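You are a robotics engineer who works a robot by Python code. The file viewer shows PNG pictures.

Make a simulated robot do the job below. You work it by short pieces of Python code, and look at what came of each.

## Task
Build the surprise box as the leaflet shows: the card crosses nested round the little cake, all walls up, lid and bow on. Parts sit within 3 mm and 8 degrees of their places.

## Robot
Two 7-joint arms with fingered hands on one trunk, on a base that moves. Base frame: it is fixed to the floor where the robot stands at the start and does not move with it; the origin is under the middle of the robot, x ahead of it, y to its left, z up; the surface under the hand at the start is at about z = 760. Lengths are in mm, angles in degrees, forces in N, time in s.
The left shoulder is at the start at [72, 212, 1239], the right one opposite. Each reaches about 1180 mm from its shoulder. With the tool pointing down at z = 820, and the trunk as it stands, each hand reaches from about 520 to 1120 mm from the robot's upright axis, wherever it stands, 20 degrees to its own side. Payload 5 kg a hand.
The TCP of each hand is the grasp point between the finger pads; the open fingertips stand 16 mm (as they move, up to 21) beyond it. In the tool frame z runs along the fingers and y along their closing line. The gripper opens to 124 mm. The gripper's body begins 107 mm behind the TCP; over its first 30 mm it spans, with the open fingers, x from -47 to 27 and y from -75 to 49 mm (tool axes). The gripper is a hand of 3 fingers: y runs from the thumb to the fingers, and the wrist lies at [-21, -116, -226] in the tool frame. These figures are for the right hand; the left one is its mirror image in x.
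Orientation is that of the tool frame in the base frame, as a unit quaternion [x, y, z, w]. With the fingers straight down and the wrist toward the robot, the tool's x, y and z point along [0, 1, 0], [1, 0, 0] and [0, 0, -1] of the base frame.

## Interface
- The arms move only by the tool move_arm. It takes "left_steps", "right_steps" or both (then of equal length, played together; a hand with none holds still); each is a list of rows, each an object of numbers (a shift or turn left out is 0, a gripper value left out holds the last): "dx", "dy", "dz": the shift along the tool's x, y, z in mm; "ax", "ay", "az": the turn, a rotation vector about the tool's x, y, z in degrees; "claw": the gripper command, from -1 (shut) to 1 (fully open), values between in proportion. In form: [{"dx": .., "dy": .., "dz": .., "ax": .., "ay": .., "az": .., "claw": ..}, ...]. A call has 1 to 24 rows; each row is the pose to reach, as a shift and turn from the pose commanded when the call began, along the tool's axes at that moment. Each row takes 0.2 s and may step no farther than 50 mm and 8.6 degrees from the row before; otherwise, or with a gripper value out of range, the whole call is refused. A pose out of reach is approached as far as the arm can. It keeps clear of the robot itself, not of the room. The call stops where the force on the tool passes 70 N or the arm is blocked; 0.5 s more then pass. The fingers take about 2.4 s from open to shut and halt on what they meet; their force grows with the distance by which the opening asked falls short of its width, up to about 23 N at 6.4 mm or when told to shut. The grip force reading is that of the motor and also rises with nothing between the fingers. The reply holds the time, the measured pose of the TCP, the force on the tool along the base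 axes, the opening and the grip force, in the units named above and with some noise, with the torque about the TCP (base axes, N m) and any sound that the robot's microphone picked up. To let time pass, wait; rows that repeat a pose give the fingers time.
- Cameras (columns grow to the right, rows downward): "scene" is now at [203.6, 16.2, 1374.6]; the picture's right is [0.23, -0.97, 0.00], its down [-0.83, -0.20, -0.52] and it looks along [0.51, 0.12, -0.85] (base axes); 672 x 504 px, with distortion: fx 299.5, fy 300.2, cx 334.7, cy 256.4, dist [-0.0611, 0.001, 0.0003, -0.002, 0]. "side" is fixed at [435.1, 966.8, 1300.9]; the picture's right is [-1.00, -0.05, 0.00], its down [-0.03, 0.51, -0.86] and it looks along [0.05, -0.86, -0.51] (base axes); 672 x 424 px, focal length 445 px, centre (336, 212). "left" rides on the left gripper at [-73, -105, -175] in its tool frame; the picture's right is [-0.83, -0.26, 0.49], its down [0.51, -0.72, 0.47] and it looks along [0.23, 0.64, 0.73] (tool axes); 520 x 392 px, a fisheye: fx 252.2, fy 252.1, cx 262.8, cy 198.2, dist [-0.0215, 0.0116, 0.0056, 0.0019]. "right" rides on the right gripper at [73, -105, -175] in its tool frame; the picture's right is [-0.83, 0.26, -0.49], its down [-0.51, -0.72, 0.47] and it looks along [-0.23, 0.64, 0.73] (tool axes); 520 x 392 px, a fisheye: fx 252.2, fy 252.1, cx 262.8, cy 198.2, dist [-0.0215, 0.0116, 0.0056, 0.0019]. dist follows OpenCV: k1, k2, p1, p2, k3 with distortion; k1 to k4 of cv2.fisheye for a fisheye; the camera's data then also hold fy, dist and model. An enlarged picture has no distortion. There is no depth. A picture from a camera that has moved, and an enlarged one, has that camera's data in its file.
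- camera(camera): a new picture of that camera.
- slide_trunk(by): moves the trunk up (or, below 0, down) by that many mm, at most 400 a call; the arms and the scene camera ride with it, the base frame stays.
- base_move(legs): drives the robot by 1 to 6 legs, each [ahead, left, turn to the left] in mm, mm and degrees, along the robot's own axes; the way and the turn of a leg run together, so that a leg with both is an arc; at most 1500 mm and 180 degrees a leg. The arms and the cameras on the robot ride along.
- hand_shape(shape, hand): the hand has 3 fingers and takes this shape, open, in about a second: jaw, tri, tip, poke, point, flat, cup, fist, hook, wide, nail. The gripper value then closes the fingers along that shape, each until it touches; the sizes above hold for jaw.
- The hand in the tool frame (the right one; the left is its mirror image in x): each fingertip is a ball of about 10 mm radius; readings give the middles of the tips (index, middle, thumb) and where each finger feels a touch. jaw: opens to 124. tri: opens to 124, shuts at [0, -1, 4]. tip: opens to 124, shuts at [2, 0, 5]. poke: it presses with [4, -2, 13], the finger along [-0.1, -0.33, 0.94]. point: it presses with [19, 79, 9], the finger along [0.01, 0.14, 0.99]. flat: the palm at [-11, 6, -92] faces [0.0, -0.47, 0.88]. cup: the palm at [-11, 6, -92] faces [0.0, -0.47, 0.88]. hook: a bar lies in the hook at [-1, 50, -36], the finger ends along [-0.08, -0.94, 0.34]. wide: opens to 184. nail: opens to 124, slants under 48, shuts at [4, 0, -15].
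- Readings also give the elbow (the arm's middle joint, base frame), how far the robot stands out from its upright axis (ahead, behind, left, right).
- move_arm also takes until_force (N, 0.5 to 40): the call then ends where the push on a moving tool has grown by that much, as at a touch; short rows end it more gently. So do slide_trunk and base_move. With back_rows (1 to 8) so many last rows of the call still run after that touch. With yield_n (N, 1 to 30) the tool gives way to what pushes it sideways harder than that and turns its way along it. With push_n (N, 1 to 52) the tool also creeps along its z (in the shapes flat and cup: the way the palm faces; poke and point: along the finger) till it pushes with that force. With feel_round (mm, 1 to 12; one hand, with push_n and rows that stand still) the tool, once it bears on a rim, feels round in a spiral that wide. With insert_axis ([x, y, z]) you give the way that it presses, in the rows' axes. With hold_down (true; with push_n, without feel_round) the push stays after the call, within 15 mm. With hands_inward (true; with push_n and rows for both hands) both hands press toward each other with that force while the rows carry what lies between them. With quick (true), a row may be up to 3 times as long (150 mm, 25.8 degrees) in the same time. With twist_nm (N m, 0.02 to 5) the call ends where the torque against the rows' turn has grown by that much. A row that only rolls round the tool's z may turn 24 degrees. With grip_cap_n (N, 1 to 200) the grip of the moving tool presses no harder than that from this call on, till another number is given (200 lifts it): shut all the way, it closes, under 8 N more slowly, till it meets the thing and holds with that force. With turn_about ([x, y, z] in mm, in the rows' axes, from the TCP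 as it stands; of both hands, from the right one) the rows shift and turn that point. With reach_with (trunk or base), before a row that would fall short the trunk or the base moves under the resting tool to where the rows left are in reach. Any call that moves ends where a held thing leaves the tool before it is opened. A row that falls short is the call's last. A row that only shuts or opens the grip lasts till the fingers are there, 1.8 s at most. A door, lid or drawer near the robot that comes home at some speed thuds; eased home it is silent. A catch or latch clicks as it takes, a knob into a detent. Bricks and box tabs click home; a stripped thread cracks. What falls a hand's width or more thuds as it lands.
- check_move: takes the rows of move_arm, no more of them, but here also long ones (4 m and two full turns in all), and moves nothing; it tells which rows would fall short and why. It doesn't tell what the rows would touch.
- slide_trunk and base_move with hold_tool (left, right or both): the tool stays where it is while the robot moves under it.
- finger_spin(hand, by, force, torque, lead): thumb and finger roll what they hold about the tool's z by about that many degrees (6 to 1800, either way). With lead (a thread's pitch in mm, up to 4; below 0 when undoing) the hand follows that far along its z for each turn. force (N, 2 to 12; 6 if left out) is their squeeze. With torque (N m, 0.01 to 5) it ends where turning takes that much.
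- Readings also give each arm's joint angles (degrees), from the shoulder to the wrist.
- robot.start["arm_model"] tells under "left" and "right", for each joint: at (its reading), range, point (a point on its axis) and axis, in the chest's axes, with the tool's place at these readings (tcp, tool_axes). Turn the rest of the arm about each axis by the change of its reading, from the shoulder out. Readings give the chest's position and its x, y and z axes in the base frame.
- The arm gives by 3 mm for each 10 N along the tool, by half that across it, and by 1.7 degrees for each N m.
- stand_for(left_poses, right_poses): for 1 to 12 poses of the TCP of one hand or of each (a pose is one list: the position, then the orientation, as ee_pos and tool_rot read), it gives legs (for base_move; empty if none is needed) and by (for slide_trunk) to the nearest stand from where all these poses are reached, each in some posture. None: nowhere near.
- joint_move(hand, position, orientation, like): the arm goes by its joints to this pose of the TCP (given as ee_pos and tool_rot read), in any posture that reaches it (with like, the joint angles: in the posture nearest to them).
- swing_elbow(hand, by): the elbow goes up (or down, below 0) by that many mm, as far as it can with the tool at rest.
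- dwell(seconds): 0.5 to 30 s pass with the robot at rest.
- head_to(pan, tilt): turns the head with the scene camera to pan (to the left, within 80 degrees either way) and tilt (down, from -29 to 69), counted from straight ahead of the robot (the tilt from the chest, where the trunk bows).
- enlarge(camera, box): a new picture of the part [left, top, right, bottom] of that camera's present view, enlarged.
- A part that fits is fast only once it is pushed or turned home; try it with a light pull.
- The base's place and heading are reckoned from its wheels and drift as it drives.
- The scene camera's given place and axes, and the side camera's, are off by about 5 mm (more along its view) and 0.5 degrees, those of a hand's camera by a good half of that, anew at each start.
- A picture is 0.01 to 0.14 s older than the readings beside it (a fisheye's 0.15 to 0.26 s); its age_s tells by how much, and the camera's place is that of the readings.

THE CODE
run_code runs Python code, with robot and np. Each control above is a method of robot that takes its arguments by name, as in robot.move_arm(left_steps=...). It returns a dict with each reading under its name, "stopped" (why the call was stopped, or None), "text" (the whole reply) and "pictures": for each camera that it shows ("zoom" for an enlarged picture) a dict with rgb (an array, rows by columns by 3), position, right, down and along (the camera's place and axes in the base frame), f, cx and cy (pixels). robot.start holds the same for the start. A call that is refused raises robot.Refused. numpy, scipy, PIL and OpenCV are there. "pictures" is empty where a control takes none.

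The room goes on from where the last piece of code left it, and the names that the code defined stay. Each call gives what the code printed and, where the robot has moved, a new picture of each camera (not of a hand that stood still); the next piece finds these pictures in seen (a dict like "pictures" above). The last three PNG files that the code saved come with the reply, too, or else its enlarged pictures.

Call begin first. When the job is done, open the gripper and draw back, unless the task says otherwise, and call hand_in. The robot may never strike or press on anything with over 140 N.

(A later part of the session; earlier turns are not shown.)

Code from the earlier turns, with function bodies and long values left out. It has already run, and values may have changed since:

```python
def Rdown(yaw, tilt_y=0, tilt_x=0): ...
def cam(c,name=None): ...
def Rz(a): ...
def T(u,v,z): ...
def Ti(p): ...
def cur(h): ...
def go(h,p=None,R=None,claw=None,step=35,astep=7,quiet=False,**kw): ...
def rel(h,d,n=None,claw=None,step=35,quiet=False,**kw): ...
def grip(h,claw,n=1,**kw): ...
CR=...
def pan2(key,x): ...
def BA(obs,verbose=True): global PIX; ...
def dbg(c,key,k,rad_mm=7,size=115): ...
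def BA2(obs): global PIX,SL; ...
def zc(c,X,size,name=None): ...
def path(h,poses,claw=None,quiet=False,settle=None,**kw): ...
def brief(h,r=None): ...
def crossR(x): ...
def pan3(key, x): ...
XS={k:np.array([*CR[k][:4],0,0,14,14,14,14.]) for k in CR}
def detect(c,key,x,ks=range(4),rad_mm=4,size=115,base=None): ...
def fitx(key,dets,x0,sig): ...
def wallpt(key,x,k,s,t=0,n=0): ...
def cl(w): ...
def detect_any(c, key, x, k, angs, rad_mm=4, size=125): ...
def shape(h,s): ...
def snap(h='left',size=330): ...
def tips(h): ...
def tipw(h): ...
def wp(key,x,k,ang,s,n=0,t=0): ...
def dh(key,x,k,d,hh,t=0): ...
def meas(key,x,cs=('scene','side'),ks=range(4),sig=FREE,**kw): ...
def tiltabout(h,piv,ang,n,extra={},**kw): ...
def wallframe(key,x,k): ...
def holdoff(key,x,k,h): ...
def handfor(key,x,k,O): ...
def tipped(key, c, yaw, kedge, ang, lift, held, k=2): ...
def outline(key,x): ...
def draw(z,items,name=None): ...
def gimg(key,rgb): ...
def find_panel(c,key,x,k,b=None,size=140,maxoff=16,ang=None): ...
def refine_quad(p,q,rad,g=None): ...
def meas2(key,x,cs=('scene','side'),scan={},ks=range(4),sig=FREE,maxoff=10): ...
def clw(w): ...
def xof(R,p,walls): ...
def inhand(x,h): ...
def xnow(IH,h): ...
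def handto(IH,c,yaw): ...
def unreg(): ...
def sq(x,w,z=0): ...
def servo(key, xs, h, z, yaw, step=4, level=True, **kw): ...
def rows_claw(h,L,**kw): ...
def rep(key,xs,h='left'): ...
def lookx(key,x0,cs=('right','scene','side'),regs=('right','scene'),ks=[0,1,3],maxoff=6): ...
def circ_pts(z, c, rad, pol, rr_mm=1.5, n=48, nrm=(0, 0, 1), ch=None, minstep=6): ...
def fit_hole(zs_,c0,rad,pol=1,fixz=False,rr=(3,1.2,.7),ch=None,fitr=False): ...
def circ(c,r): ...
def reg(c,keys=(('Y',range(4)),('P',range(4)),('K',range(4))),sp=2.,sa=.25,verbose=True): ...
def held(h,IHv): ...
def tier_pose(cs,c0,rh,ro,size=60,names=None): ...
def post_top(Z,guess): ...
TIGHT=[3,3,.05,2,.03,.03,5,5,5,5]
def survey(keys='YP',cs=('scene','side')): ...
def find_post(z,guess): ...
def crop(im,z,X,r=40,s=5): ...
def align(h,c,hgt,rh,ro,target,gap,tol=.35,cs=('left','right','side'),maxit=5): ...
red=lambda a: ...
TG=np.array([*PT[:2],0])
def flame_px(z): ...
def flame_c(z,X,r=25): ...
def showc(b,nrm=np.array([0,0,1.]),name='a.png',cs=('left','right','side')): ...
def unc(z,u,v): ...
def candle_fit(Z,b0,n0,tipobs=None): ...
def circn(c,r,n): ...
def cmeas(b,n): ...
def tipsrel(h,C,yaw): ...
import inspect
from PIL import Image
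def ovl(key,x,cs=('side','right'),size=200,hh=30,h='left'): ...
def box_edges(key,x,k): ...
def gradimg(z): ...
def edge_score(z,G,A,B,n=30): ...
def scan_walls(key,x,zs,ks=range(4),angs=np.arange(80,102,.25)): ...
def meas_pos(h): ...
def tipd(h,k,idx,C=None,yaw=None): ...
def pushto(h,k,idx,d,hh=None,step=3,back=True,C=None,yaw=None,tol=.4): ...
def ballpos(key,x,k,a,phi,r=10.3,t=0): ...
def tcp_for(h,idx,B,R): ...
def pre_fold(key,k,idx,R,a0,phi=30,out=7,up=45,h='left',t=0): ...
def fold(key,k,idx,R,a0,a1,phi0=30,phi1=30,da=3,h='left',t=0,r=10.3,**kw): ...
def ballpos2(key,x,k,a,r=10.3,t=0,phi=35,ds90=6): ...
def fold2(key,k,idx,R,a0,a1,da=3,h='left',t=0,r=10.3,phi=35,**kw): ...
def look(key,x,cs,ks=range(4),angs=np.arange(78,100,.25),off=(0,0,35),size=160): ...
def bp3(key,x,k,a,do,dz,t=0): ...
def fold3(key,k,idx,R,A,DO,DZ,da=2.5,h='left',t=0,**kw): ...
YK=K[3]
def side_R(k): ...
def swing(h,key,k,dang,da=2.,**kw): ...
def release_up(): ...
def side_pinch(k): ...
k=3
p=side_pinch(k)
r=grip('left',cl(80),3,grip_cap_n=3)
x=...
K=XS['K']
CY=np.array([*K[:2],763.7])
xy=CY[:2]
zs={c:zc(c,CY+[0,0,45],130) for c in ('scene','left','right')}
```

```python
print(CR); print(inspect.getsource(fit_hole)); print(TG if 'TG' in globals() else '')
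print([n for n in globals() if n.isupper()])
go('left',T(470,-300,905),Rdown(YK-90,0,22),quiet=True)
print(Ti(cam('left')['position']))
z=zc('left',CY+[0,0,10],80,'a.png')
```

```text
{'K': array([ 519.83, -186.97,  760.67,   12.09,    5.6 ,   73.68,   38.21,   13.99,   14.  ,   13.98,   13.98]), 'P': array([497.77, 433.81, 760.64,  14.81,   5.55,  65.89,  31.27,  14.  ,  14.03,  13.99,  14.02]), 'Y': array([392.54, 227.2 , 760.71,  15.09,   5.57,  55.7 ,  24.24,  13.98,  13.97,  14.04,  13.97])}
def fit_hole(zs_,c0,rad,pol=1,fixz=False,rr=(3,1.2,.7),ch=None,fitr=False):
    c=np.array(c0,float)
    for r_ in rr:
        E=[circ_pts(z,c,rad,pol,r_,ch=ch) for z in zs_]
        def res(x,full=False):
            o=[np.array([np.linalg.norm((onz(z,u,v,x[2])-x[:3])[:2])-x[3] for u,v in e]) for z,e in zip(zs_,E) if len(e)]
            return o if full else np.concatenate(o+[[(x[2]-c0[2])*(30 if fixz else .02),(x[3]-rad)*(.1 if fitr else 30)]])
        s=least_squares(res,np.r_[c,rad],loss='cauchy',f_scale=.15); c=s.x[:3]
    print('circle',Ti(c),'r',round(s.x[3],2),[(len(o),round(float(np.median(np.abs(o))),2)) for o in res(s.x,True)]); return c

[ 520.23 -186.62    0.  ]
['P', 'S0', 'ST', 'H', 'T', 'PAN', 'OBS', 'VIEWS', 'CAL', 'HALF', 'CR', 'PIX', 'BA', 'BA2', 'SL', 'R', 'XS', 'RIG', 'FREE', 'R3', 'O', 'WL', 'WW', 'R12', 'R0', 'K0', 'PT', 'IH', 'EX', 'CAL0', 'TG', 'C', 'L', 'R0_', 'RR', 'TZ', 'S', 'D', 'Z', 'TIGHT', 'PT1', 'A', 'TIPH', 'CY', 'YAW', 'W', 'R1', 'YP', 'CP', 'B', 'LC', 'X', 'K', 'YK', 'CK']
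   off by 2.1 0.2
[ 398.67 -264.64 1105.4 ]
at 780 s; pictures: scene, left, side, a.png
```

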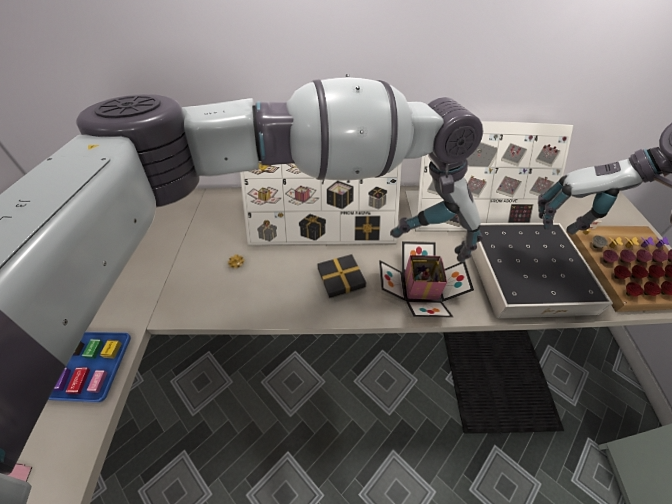

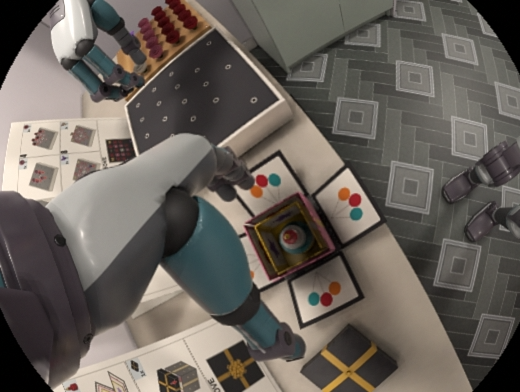

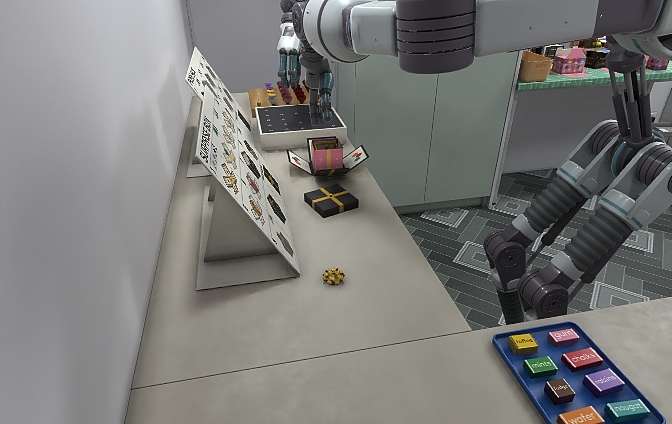

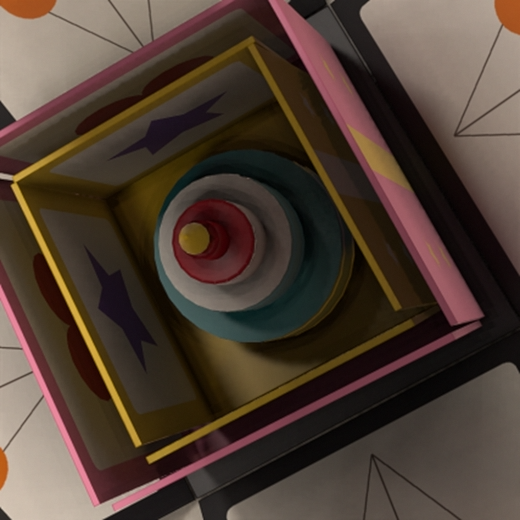

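```python
reg('left',keys=(('K',range(4)),))
z=zc('left',CY+[0,0,15],90); z2=dict(z); z2['rgb']=(255*(z['rgb']/255.)**.55).astype(np.uint8)
Y=XS['Y']
hs=np.array([Y[:3]+Rz(Y[3])@np.array([a,b,0]) for a,b in [(31,31),(31,-31),(-31,-31),(-31,31)]])
im=draw(z2,[(hs,(0,255,0))]+[([np.array([*xy,834.7])],(0,0,255))])
Image.fromarray(im).resize((1040,1040),Image.LANCZOS).save('a.png')
Image.fromarray(z2['rgb']).resize((1040,1040),Image.LANCZOS).save('b.png')
```

```text
reg left [ 0.16  0.42 -0.65 -0.01  0.19 -0.01] [('K1', 0.09), ('K2', 0.12)]
at 780 s; pictures: a.png, b.png
```

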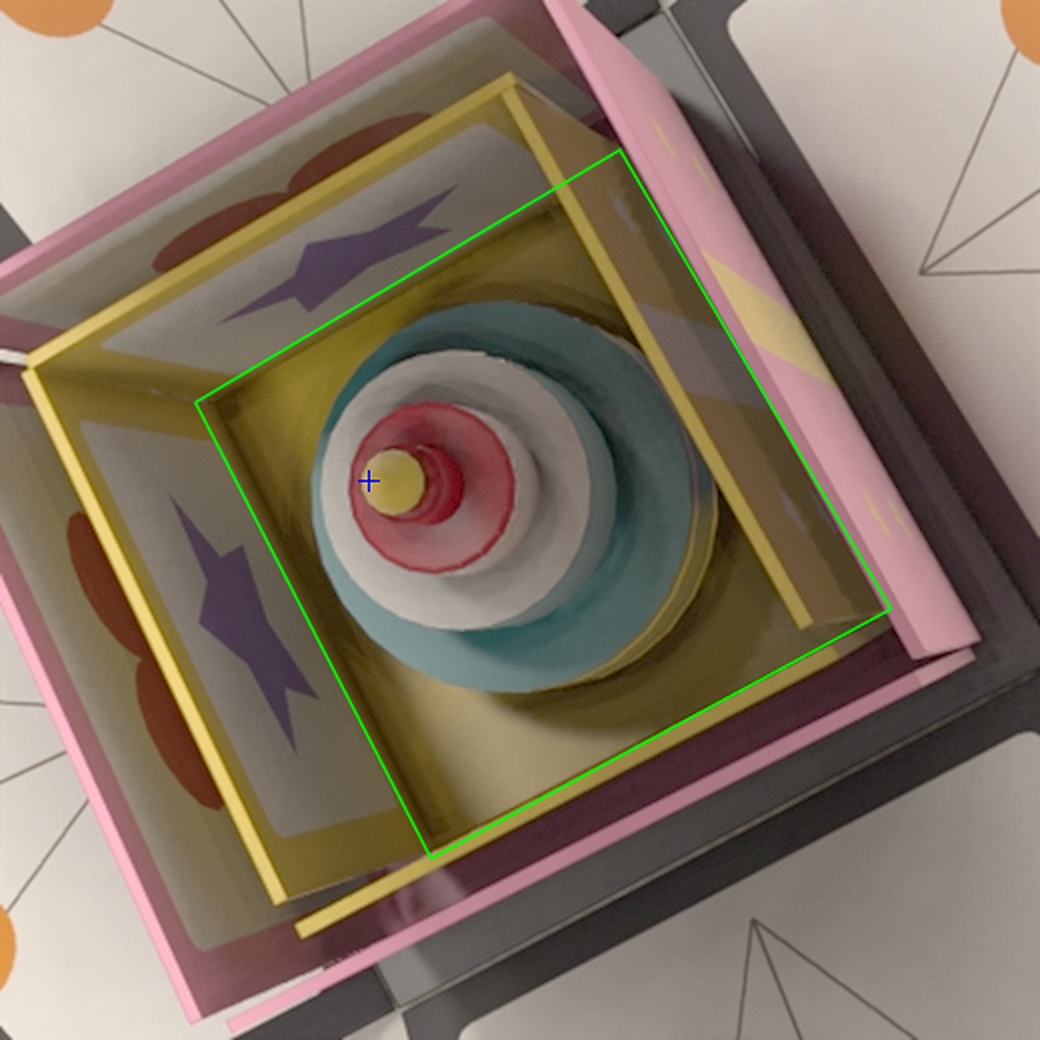

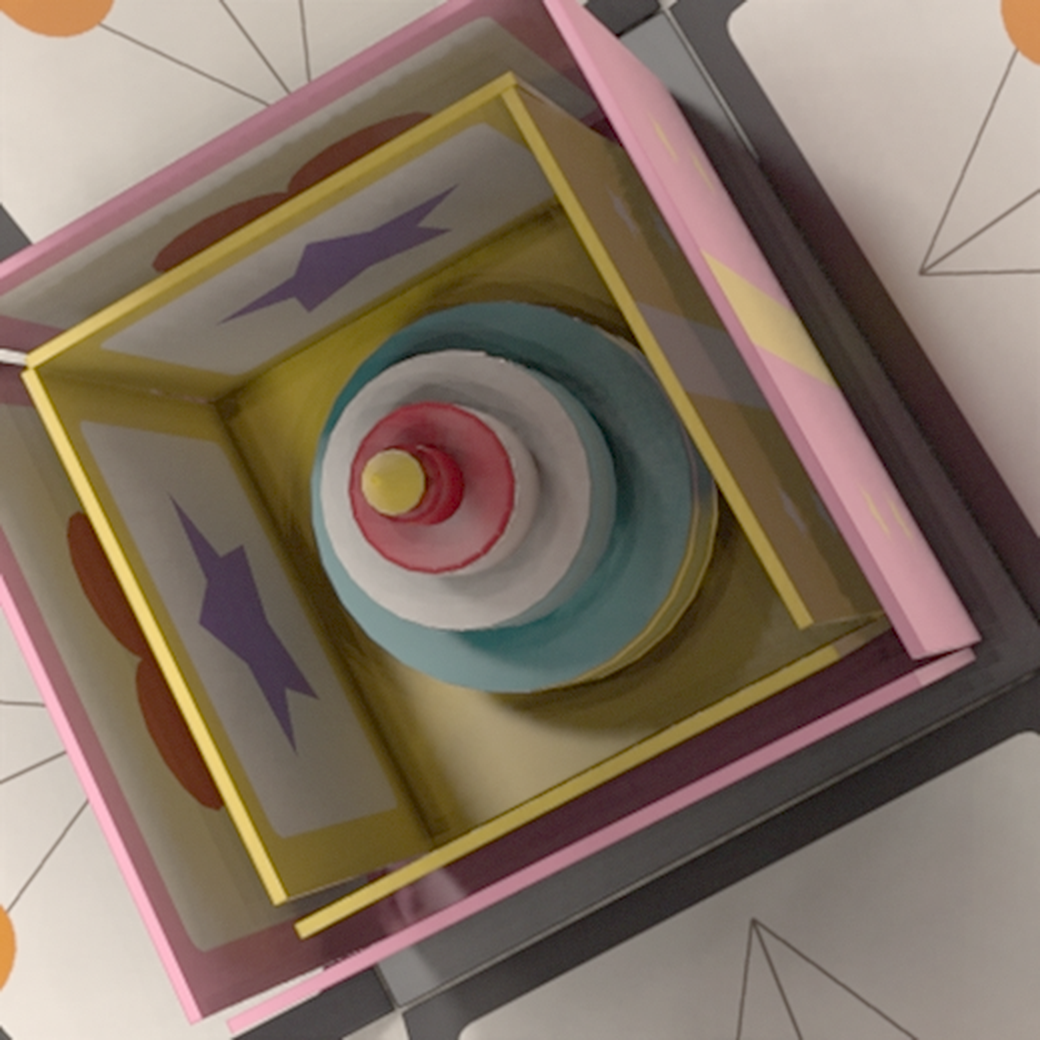

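```python
K=XS['K']; K[2]=760.65; YK=K[3]; CK=K[:3].copy()
def full_fold(k,idx,R,a0,a1,key='K'):
    fing=len(idx)==2
    pre_fold(key,k,idx,R,a0,phi=35,up=55)
    d0=10.5 if fing else 11.3
    go('left',tcp_for('left',idx,bp3(key,XS[key],k,a0,d0,7),R),R,step=2.5,quiet=True)
    fold3(key,k,idx,R,[a0,58,a1],[d0-.4,8.9 if fing else 9.5,10.3],[7,5.5 if fing else 4.5,6],da=2.5)
Rr=Rdown(YK-90,0,22)
full_fold(3,[0,1],Rr,41,86)
x=XS['K'].copy(); x[9]=86
look('K',x,('scene','left','right'),[3],angs=np.arange(80,92,.25),off=(0,-10,40),size=200)
```

```text
every row is in reach
   off by 2.1 0.2
left t 783.0 uvz [ 453.63 -352.74  835.9 ] F [-0.51  0.44 -0.3 ] gap 147.3 grip 0.1 stop None
   | left_mean force: [0.18, -0.18, 0.08]
   off by 2.4 0.3
ball err (out,t,z) [ 4.96 -0.5   0.96]
left t 788.2 uvz [ 457.66 -295.61  862.9 ] F [-0.34 -0.12 -0.2 ] gap 147.3 grip 0.1 stop None
   | left_mean force: [-0.35, -0.1, 0.03]
ball err (out,t,z) [ 0.2   1.11 -0.25]
K 3 [('scene', 85.75, 0.22, 0.11), ('left', 88.5, 0.21, 0.11), ('right', 87.25, 0.16, 0.11)]
at 788 s; pictures: scene, left, side, a.png, b.png, c.png
```

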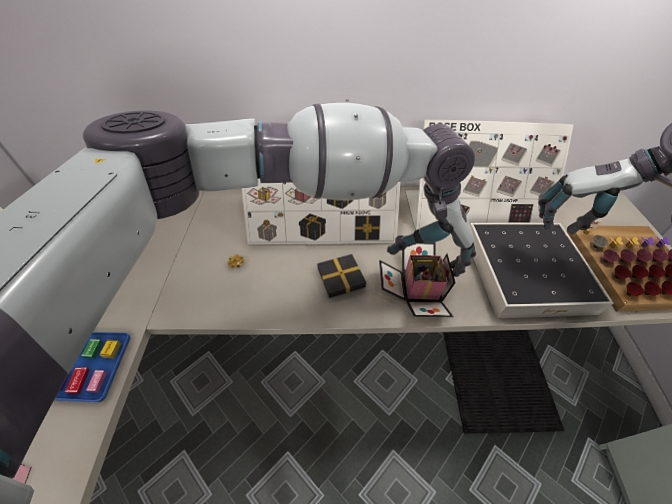

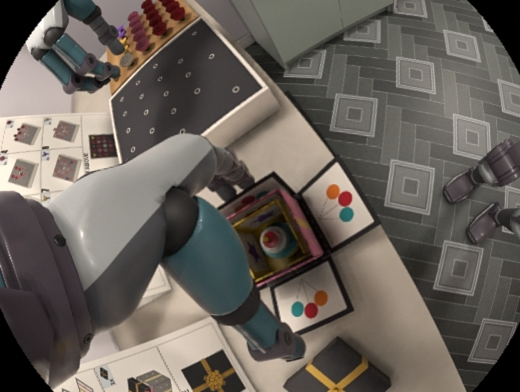

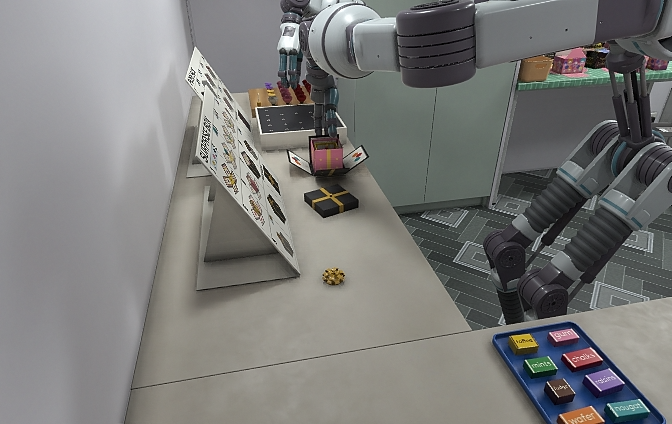

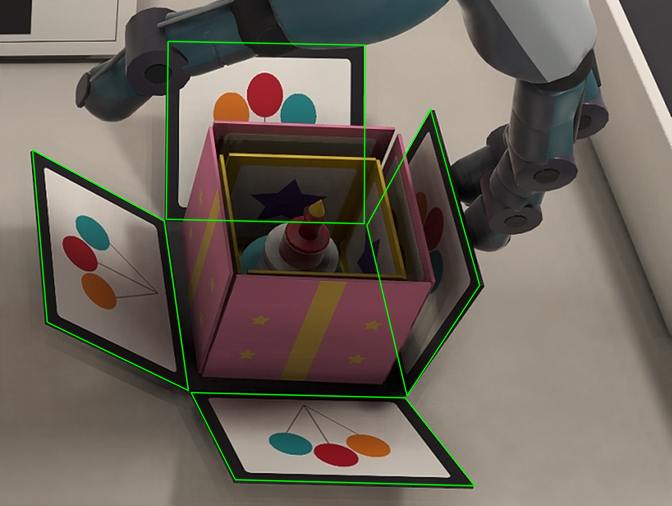

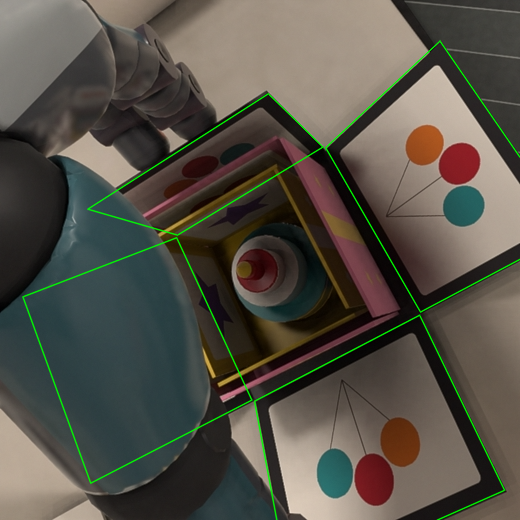

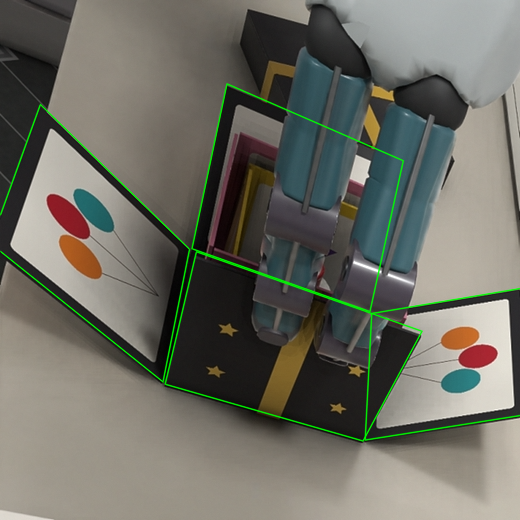

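```python
pushto('left',3,[0,1],55.0,C=CK,yaw=YK,back=False)
n=Rz(YK+270)[:,0]
rel('left',n*12,step=6,quiet=True); rel('left',[0,0,50],quiet=True)
XS['K'][9]=91
go('left',[*xy,925],Rdown(YK-90),quiet=True)
Rl=Rdown(YK-90,0,-22)
go('left',[*xy,925],Rl,quiet=True)
full_fold(1,[2],Rl,36.8,86)
x=XS['K'].copy(); x[7]=86
look('K',x,('scene','left','right'),[1,3],angs=np.arange(82,95,.25),off=(0,0,40),size=200)
```

```text
wall 3 tip d,h [54.48 74.45] n 2
every row is in reach
   off by 2.8 0.4
   off by 2.8 0.4
left t 798.8 uvz [ 459.34 -265.36  829.9 ] F [-0.66 -0.96 -0.6 ] gap 147.3 grip 0.0 stop None
   | left_mean force: [0.56, 0.23, -0.37]
   off by 2.1 0.3
ball err (out,t,z) [8.03 1.18 1.71]
left t 804.6 uvz [ 459.53 -330.09  862.9 ] F [-0.2  -0.77 -0.8 ] gap 147.3 grip 0.1 stop None
   | left_mean force: [0.09, -0.04, -0.16]
ball err (out,t,z) [ 0.1  -0.98  1.18]
K 1 [('scene', 94.75, 0.21, 0.11), ('left', 84.5, 0.14, 0.1), ('right', 93.75, 0.21, 0.1)]
K 3 [('scene', 91.0, 0.24, 0.0), ('left', 93.5, 0.21, 0.19), ('right', 90.25, 0.21, 0.03)]
at 805 s; pictures: scene, left, side, a.png, b.png, c.png
```

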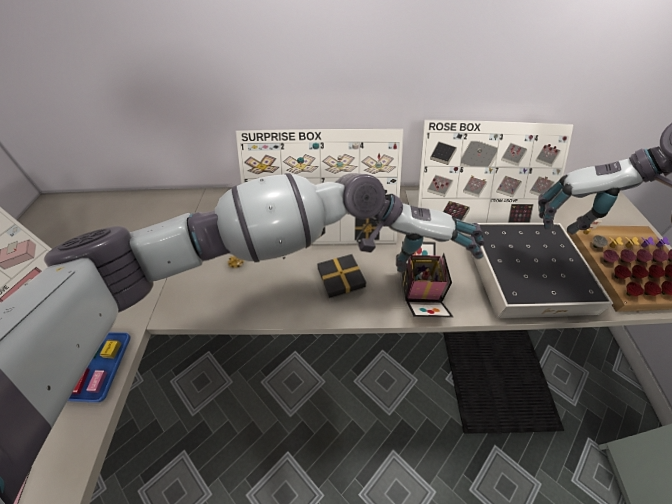

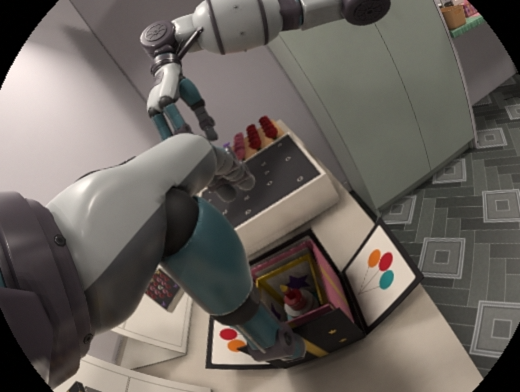

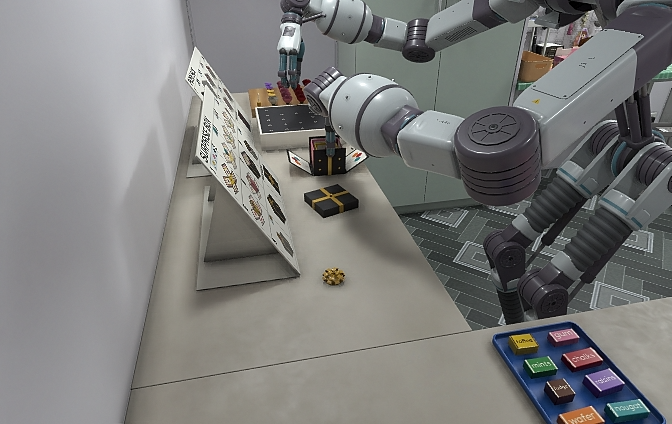

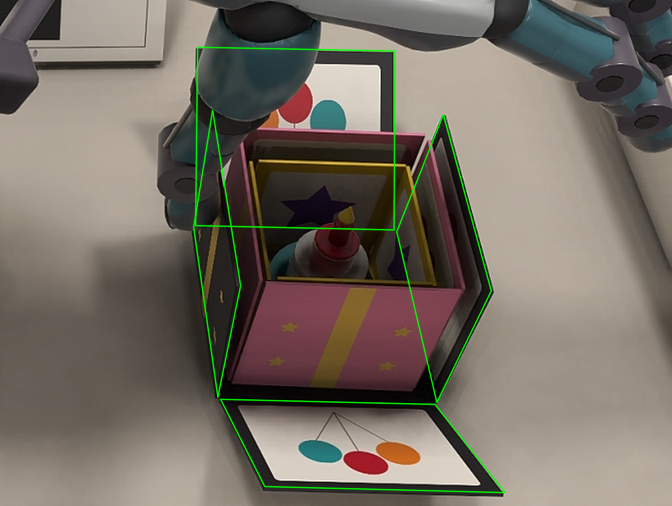

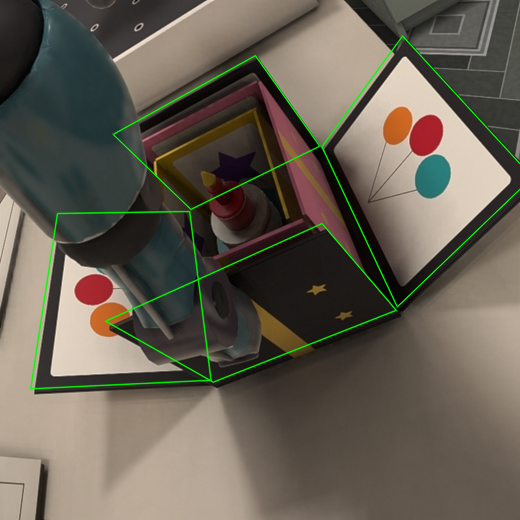

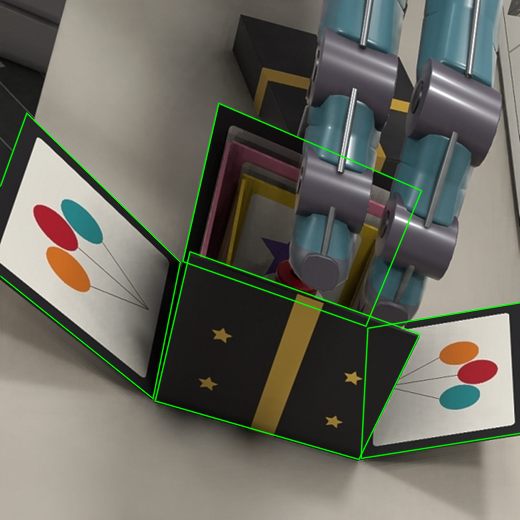

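```python
pushto('left',1,[2],54.8,C=CK,yaw=YK,back=False)
n=Rz(YK+90)[:,0]
rel('left',n*12,step=6,quiet=True); rel('left',[0,0,50],quiet=True)
XS['K'][7]=91.3
go('left',[*xy,925],Rdown(YK-90),quiet=True)
look('K',XS['K'],('scene','left','right'),[1,3],angs=np.arange(88,94,.25),off=(0,0,40),size=160)
x=meas2('K',XS['K'],cs=('side','scene'),ks=[0,2],sig=TIGHT,maxoff=4)
```

```text
wall 1 tip d,h [53.46 75.85] n 2
K 1 [('scene', 93.5, 0.23, 0.11), ('left', 91.25, 0.23, 0.15), ('right', 93.0, 0.16, 0.07)]
K 3 [('scene', 90.75, 0.24, 0.14), ('left', 92.0, 0.24, 0.09), ('right', 90.5, 0.22, 0.11)]
K uvz [ 458.82 -312.19  760.44] ypr [12.68 -0.   -0.08] walls [36.48 91.3  35.42 91.  ] [('si0', 0.23), ('sc2', 1.56)]
at 810 s; pictures: scene, left, side, a.png, b.png, c.png
```

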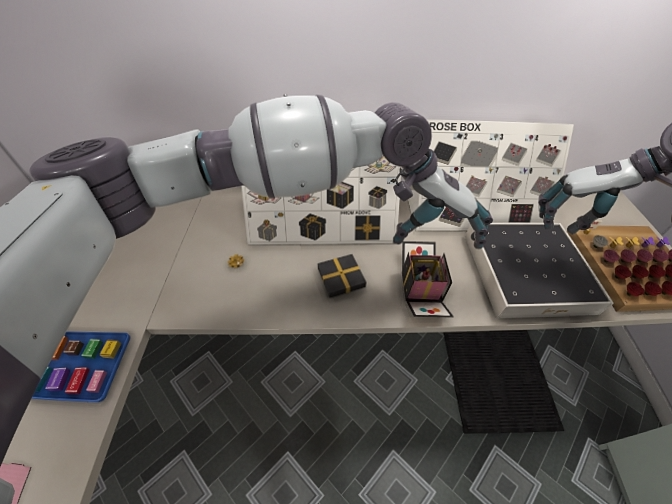

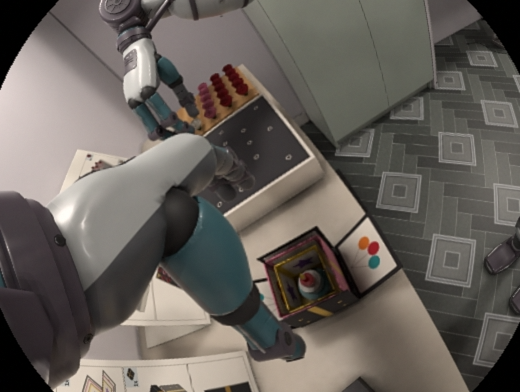

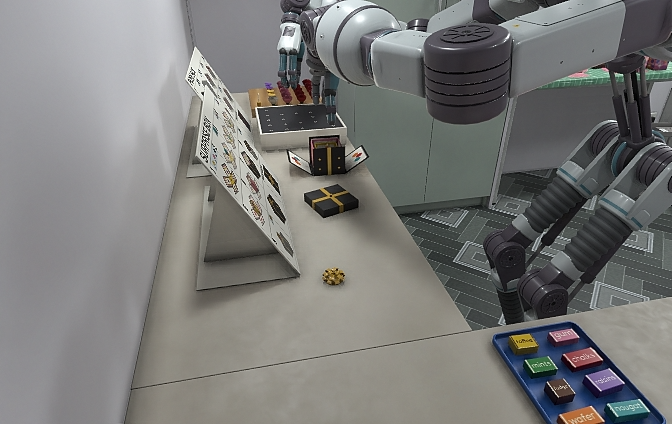

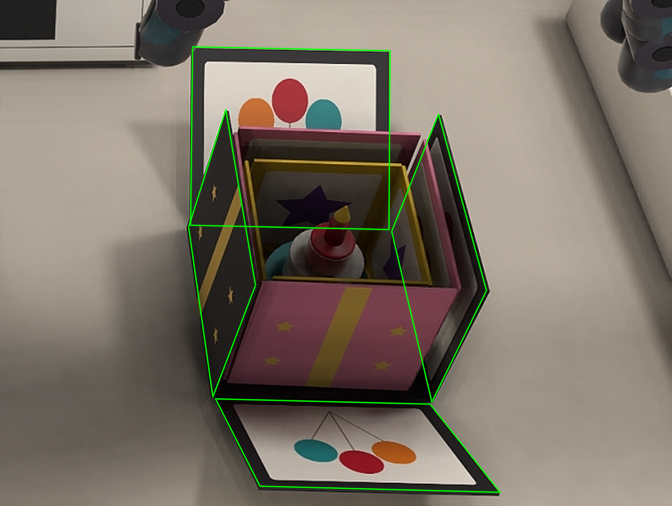

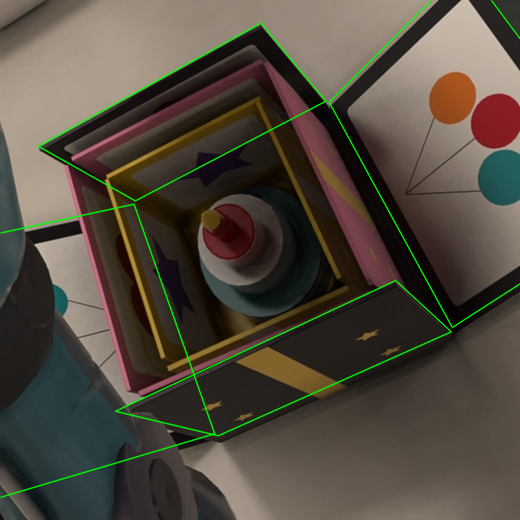

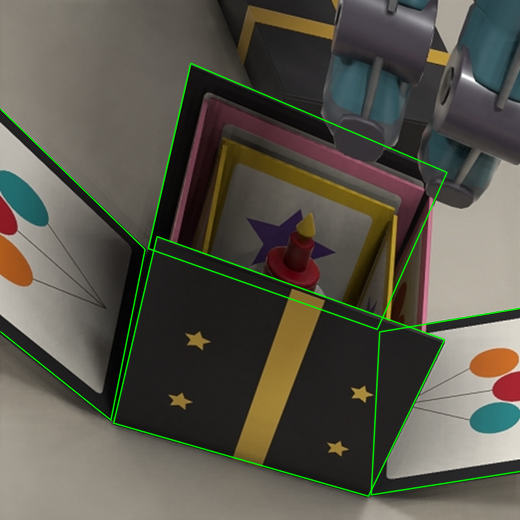

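```python
XS['K'][7]=92; XS['K'][9]=90.8
go('left',[*xy,925],Rdown(YK),quiet=True)
Rf=Rdown(YK,0,22)
go('left',[*xy,925],Rf,quiet=True)
full_fold(0,[0,1],Rf,37,86)
x=XS['K'].copy(); x[6]=86
look('K',x,('side','left','right'),[0],angs=np.arange(80,92,.25),off=(0,0,40),size=200)
```

```text
off by 2.9 0.2
every row is in reach
   off by 2.8 0.1
left t 818.3 uvz [ 506.49 -317.63  830.5 ] F [ 0.38 -0.51  1.1 ] gap 147.3 grip 0.1 stop None
   | left_mean force: [-0.15, -0.4, -0.25]
ball err (out,t,z) [ 7.36 -0.86 -0.29]
left t 824.1 uvz [ 442.25 -314.33  862.9 ] F [ 0.1   0.39 -0.5 ] gap 147.3 grip 0.1 stop None
   | left_mean force: [0.02, 0.01, 0.07]
ball err (out,t,z) [-1.13  0.55 -0.6 ]
K 0 [('side', 86.25, 0.23, 0.17), ('left', 86.0, 0.21, 0.14), ('right', 85.75, 0.22, 0.15)]
at 824 s; pictures: scene, left, side, a.png, b.png, c.png
```

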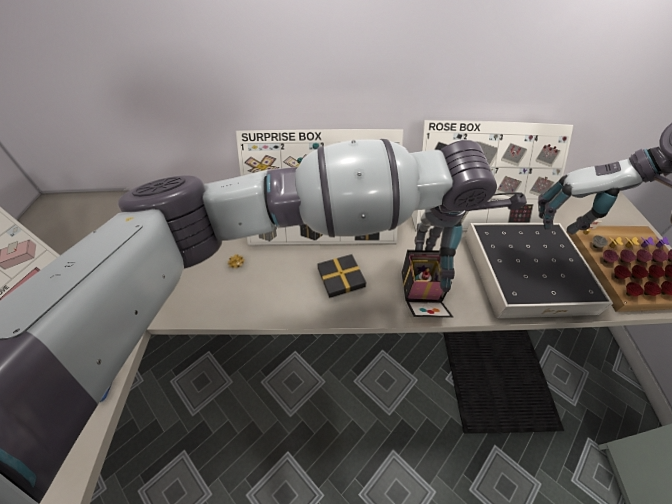

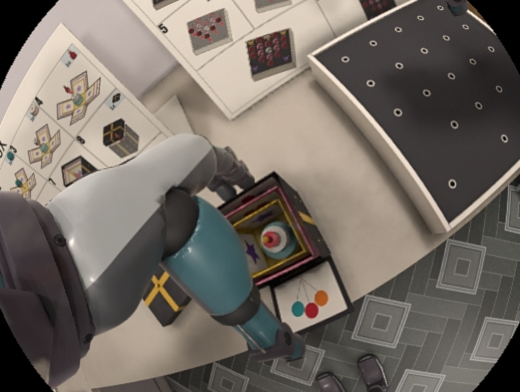

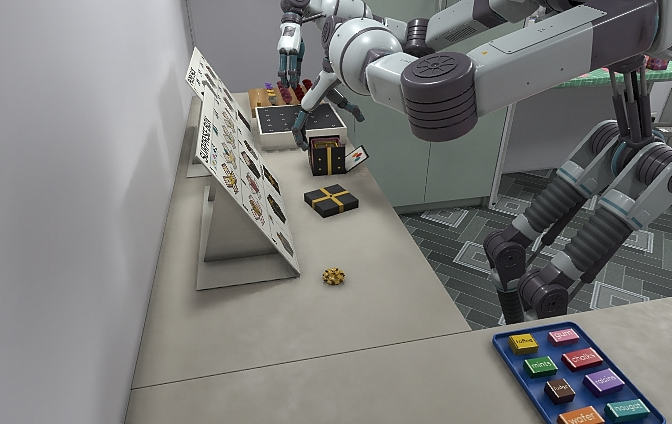

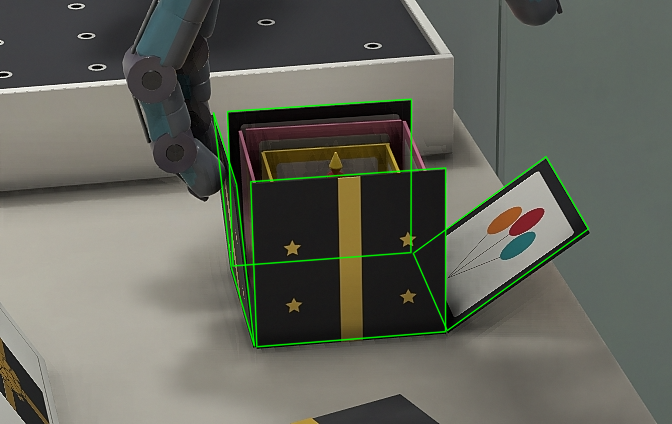

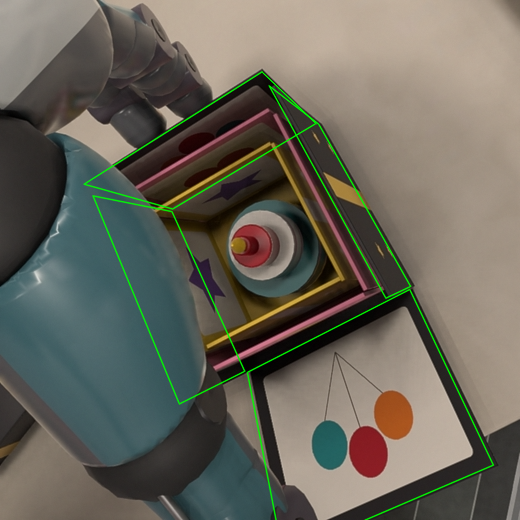

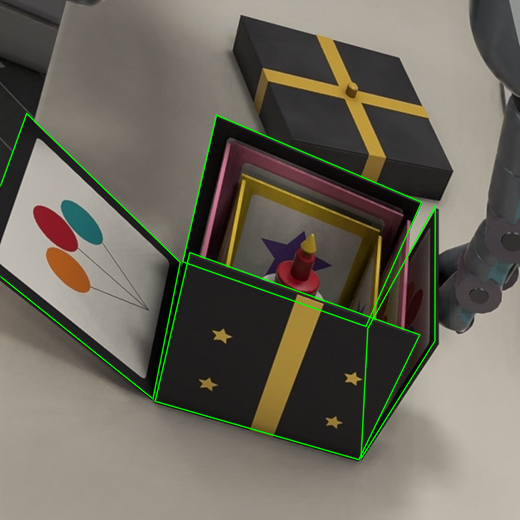

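```python
print(tipd('left',0,[0,1],CK,YK))
pushto('left',0,[0,1],54.6,C=CK,yaw=YK,back=False)
n=Rz(YK)[:,0]
rel('left',n*12,step=6,quiet=True); rel('left',[0,0,50],quiet=True)
XS['K'][6]=91
x=meas2('K',XS['K'],cs=('side','right'),ks=[2],sig=TIGHT,maxoff=4)
look('K',XS['K'],('side','left','right'),[0],angs=np.arange(87,95,.25),off=(0,0,40),size=160)
```

```text
(np.float64(61.033343545004996), np.float64(73.10719261860243))
wall 0 tip d,h [54.53 74.31] n 2
K uvz [ 458.74 -311.26  760.66] ypr [12.77 -0.   -0.03] walls [91.   92.   34.28 90.8 ] [('ri2', 0.04)]
K 0 [('side', 91.0, 0.23, 0.19), ('left', 91.5, 0.24, 0.13), ('right', 91.25, 0.24, 0.14)]
at 829 s; pictures: scene, left, side, a.png, b.png, c.png
```

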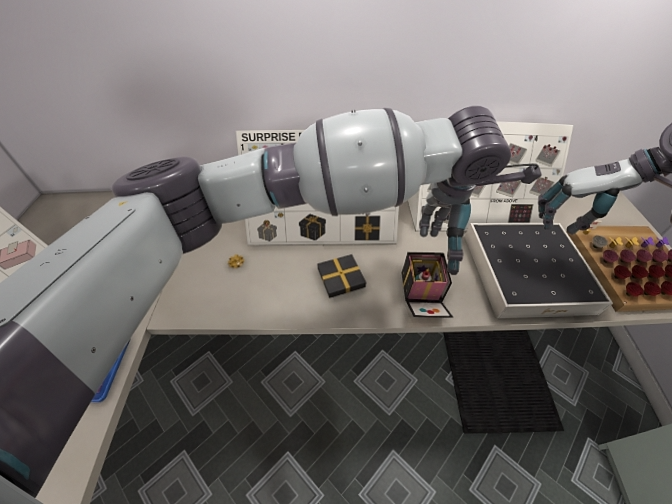

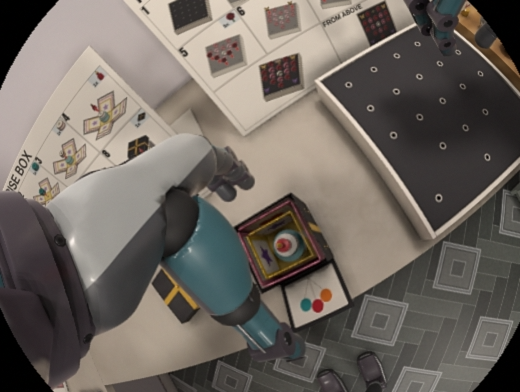

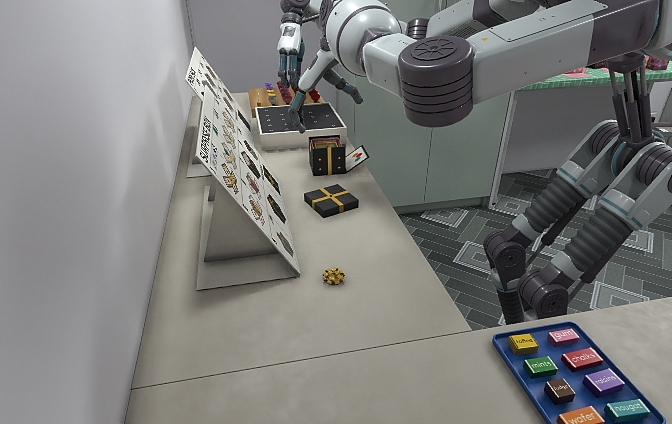

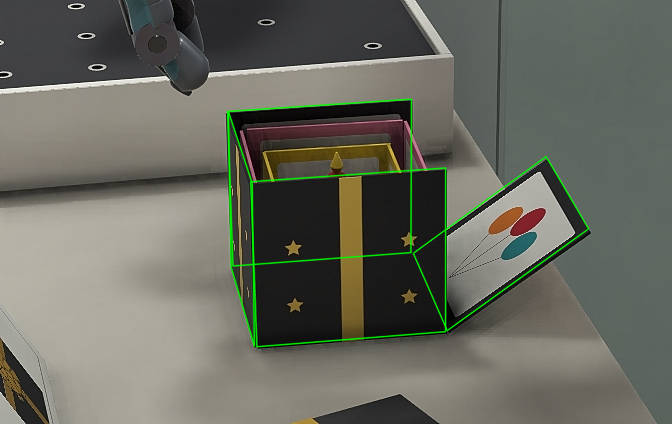

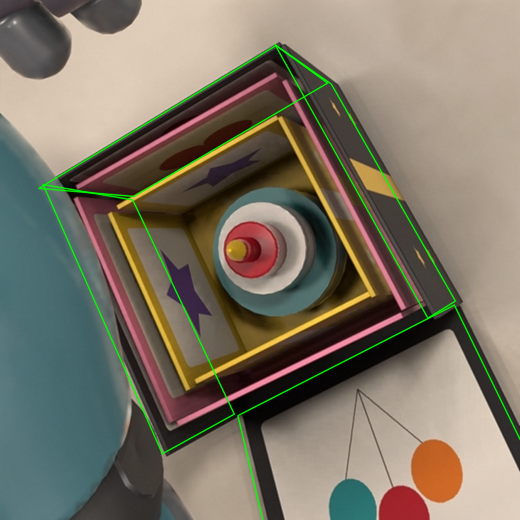

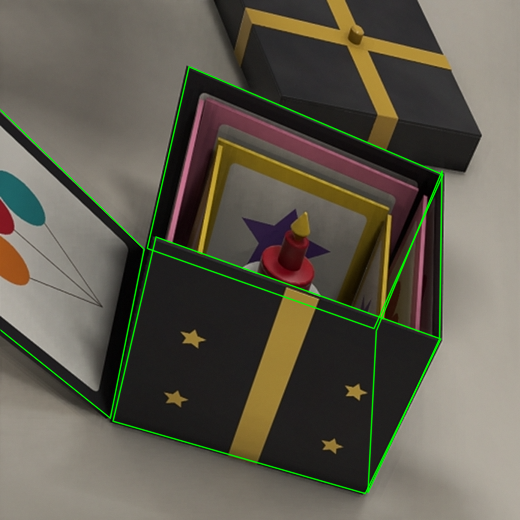

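```python
XS['K'][:2]-=Rz(YK)[:2,0]*0.6; XS['K'][6]=90.7; XS['K'][8]=34.6; CK=XS['K'][:3].copy(); xy=CK[:2]; CY=np.array([*xy,763.7])
reg('left',keys=(('K',[2]),))
z=zc('left',CY+[0,0,40],100); z2=dict(z); z2['rgb']=(255*(z['rgb']/255.)**.6).astype(np.uint8)
Image.fromarray(z2['rgb']).resize((1040,1040),Image.LANCZOS).save('a.png')
for key in 'PY': XS[key][:2]=xy
scan_walls('Y',XS['Y'],{'left':z},angs=np.arange(84,96,.25)); scan_walls('P',XS['P'],{'left':z},angs=np.arange(86,93,.25))
```

```text
reg left nothing
Y 0 [('left', 91.5, 0.24, 0.1)]
Y 1 [('left', 88.75, 0.24, 0.12)]
Y 2 [('left', 92.75, 0.24, 0.16)]
Y 3 [('left', 90.75, 0.24, 0.16)]
P 0 [('left', 88.75, 0.24, 0.16)]
P 1 [('left', 90.0, 0.23, 0.13)]
P 2 [('left', 90.75, 0.24, 0.11)]
P 3 [('left', 90.25, 0.24, 0.15)]
at 829 s; pictures: a.png
```

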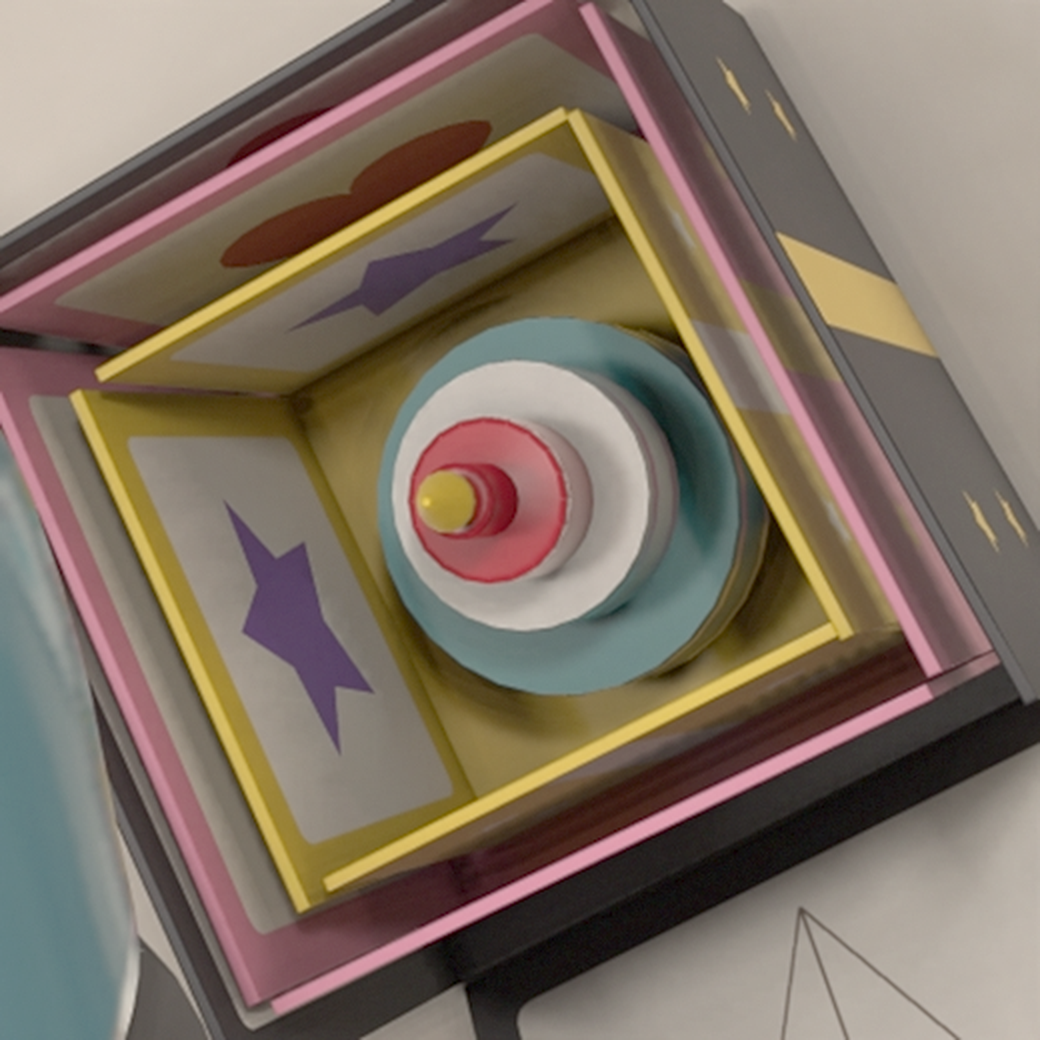

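```python
go('left',[*xy,925],Rdown(YK),quiet=True)
Rn=Rdown(YK,0,-22)
go('left',[*xy,925],Rn,quiet=True)
full_fold(2,[2],Rn,34.6,86)
x=XS['K'].copy(); x[8]=86
look('K',x,('side','left','right'),[2],angs=np.arange(80,92,.25),off=(0,0,40),size=200)
print(tipd('left',2,[2],CK,YK))
```

```text
off by 3.1 0.4
every row is in reach
   off by 2.1 0.2
   off by 2.4 0.3
left t 834.7 uvz [ 413.44 -309.1   824.9 ] F [-0.63 -0.04  0.1 ] gap 147.3 grip 0.0 stop None
   | left_mean force: [0.34, 0.42, -0.22]
ball err (out,t,z) [ 6.44 -1.06 -0.95]
left t 840.5 uvz [ 478.12 -311.89  858.9 ] F [-0.21  0.37  0.4 ] gap 147.3 grip 0.1 stop None
   | left_mean force: [0.28, -0.28, -0.1]
ball err (out,t,z) [-0.56 -0.55 -2.44]
K 2 [('side', 89.5, 0.21, 0.12), ('left', 87.25, 0.14, 0.07), ('right', 86.25, 0.24, 0.13)]
(np.float64(61.820234729602674), np.float64(71.25399436550958))
at 841 s; pictures: scene, left, side, a.png, b.png, c.png
```

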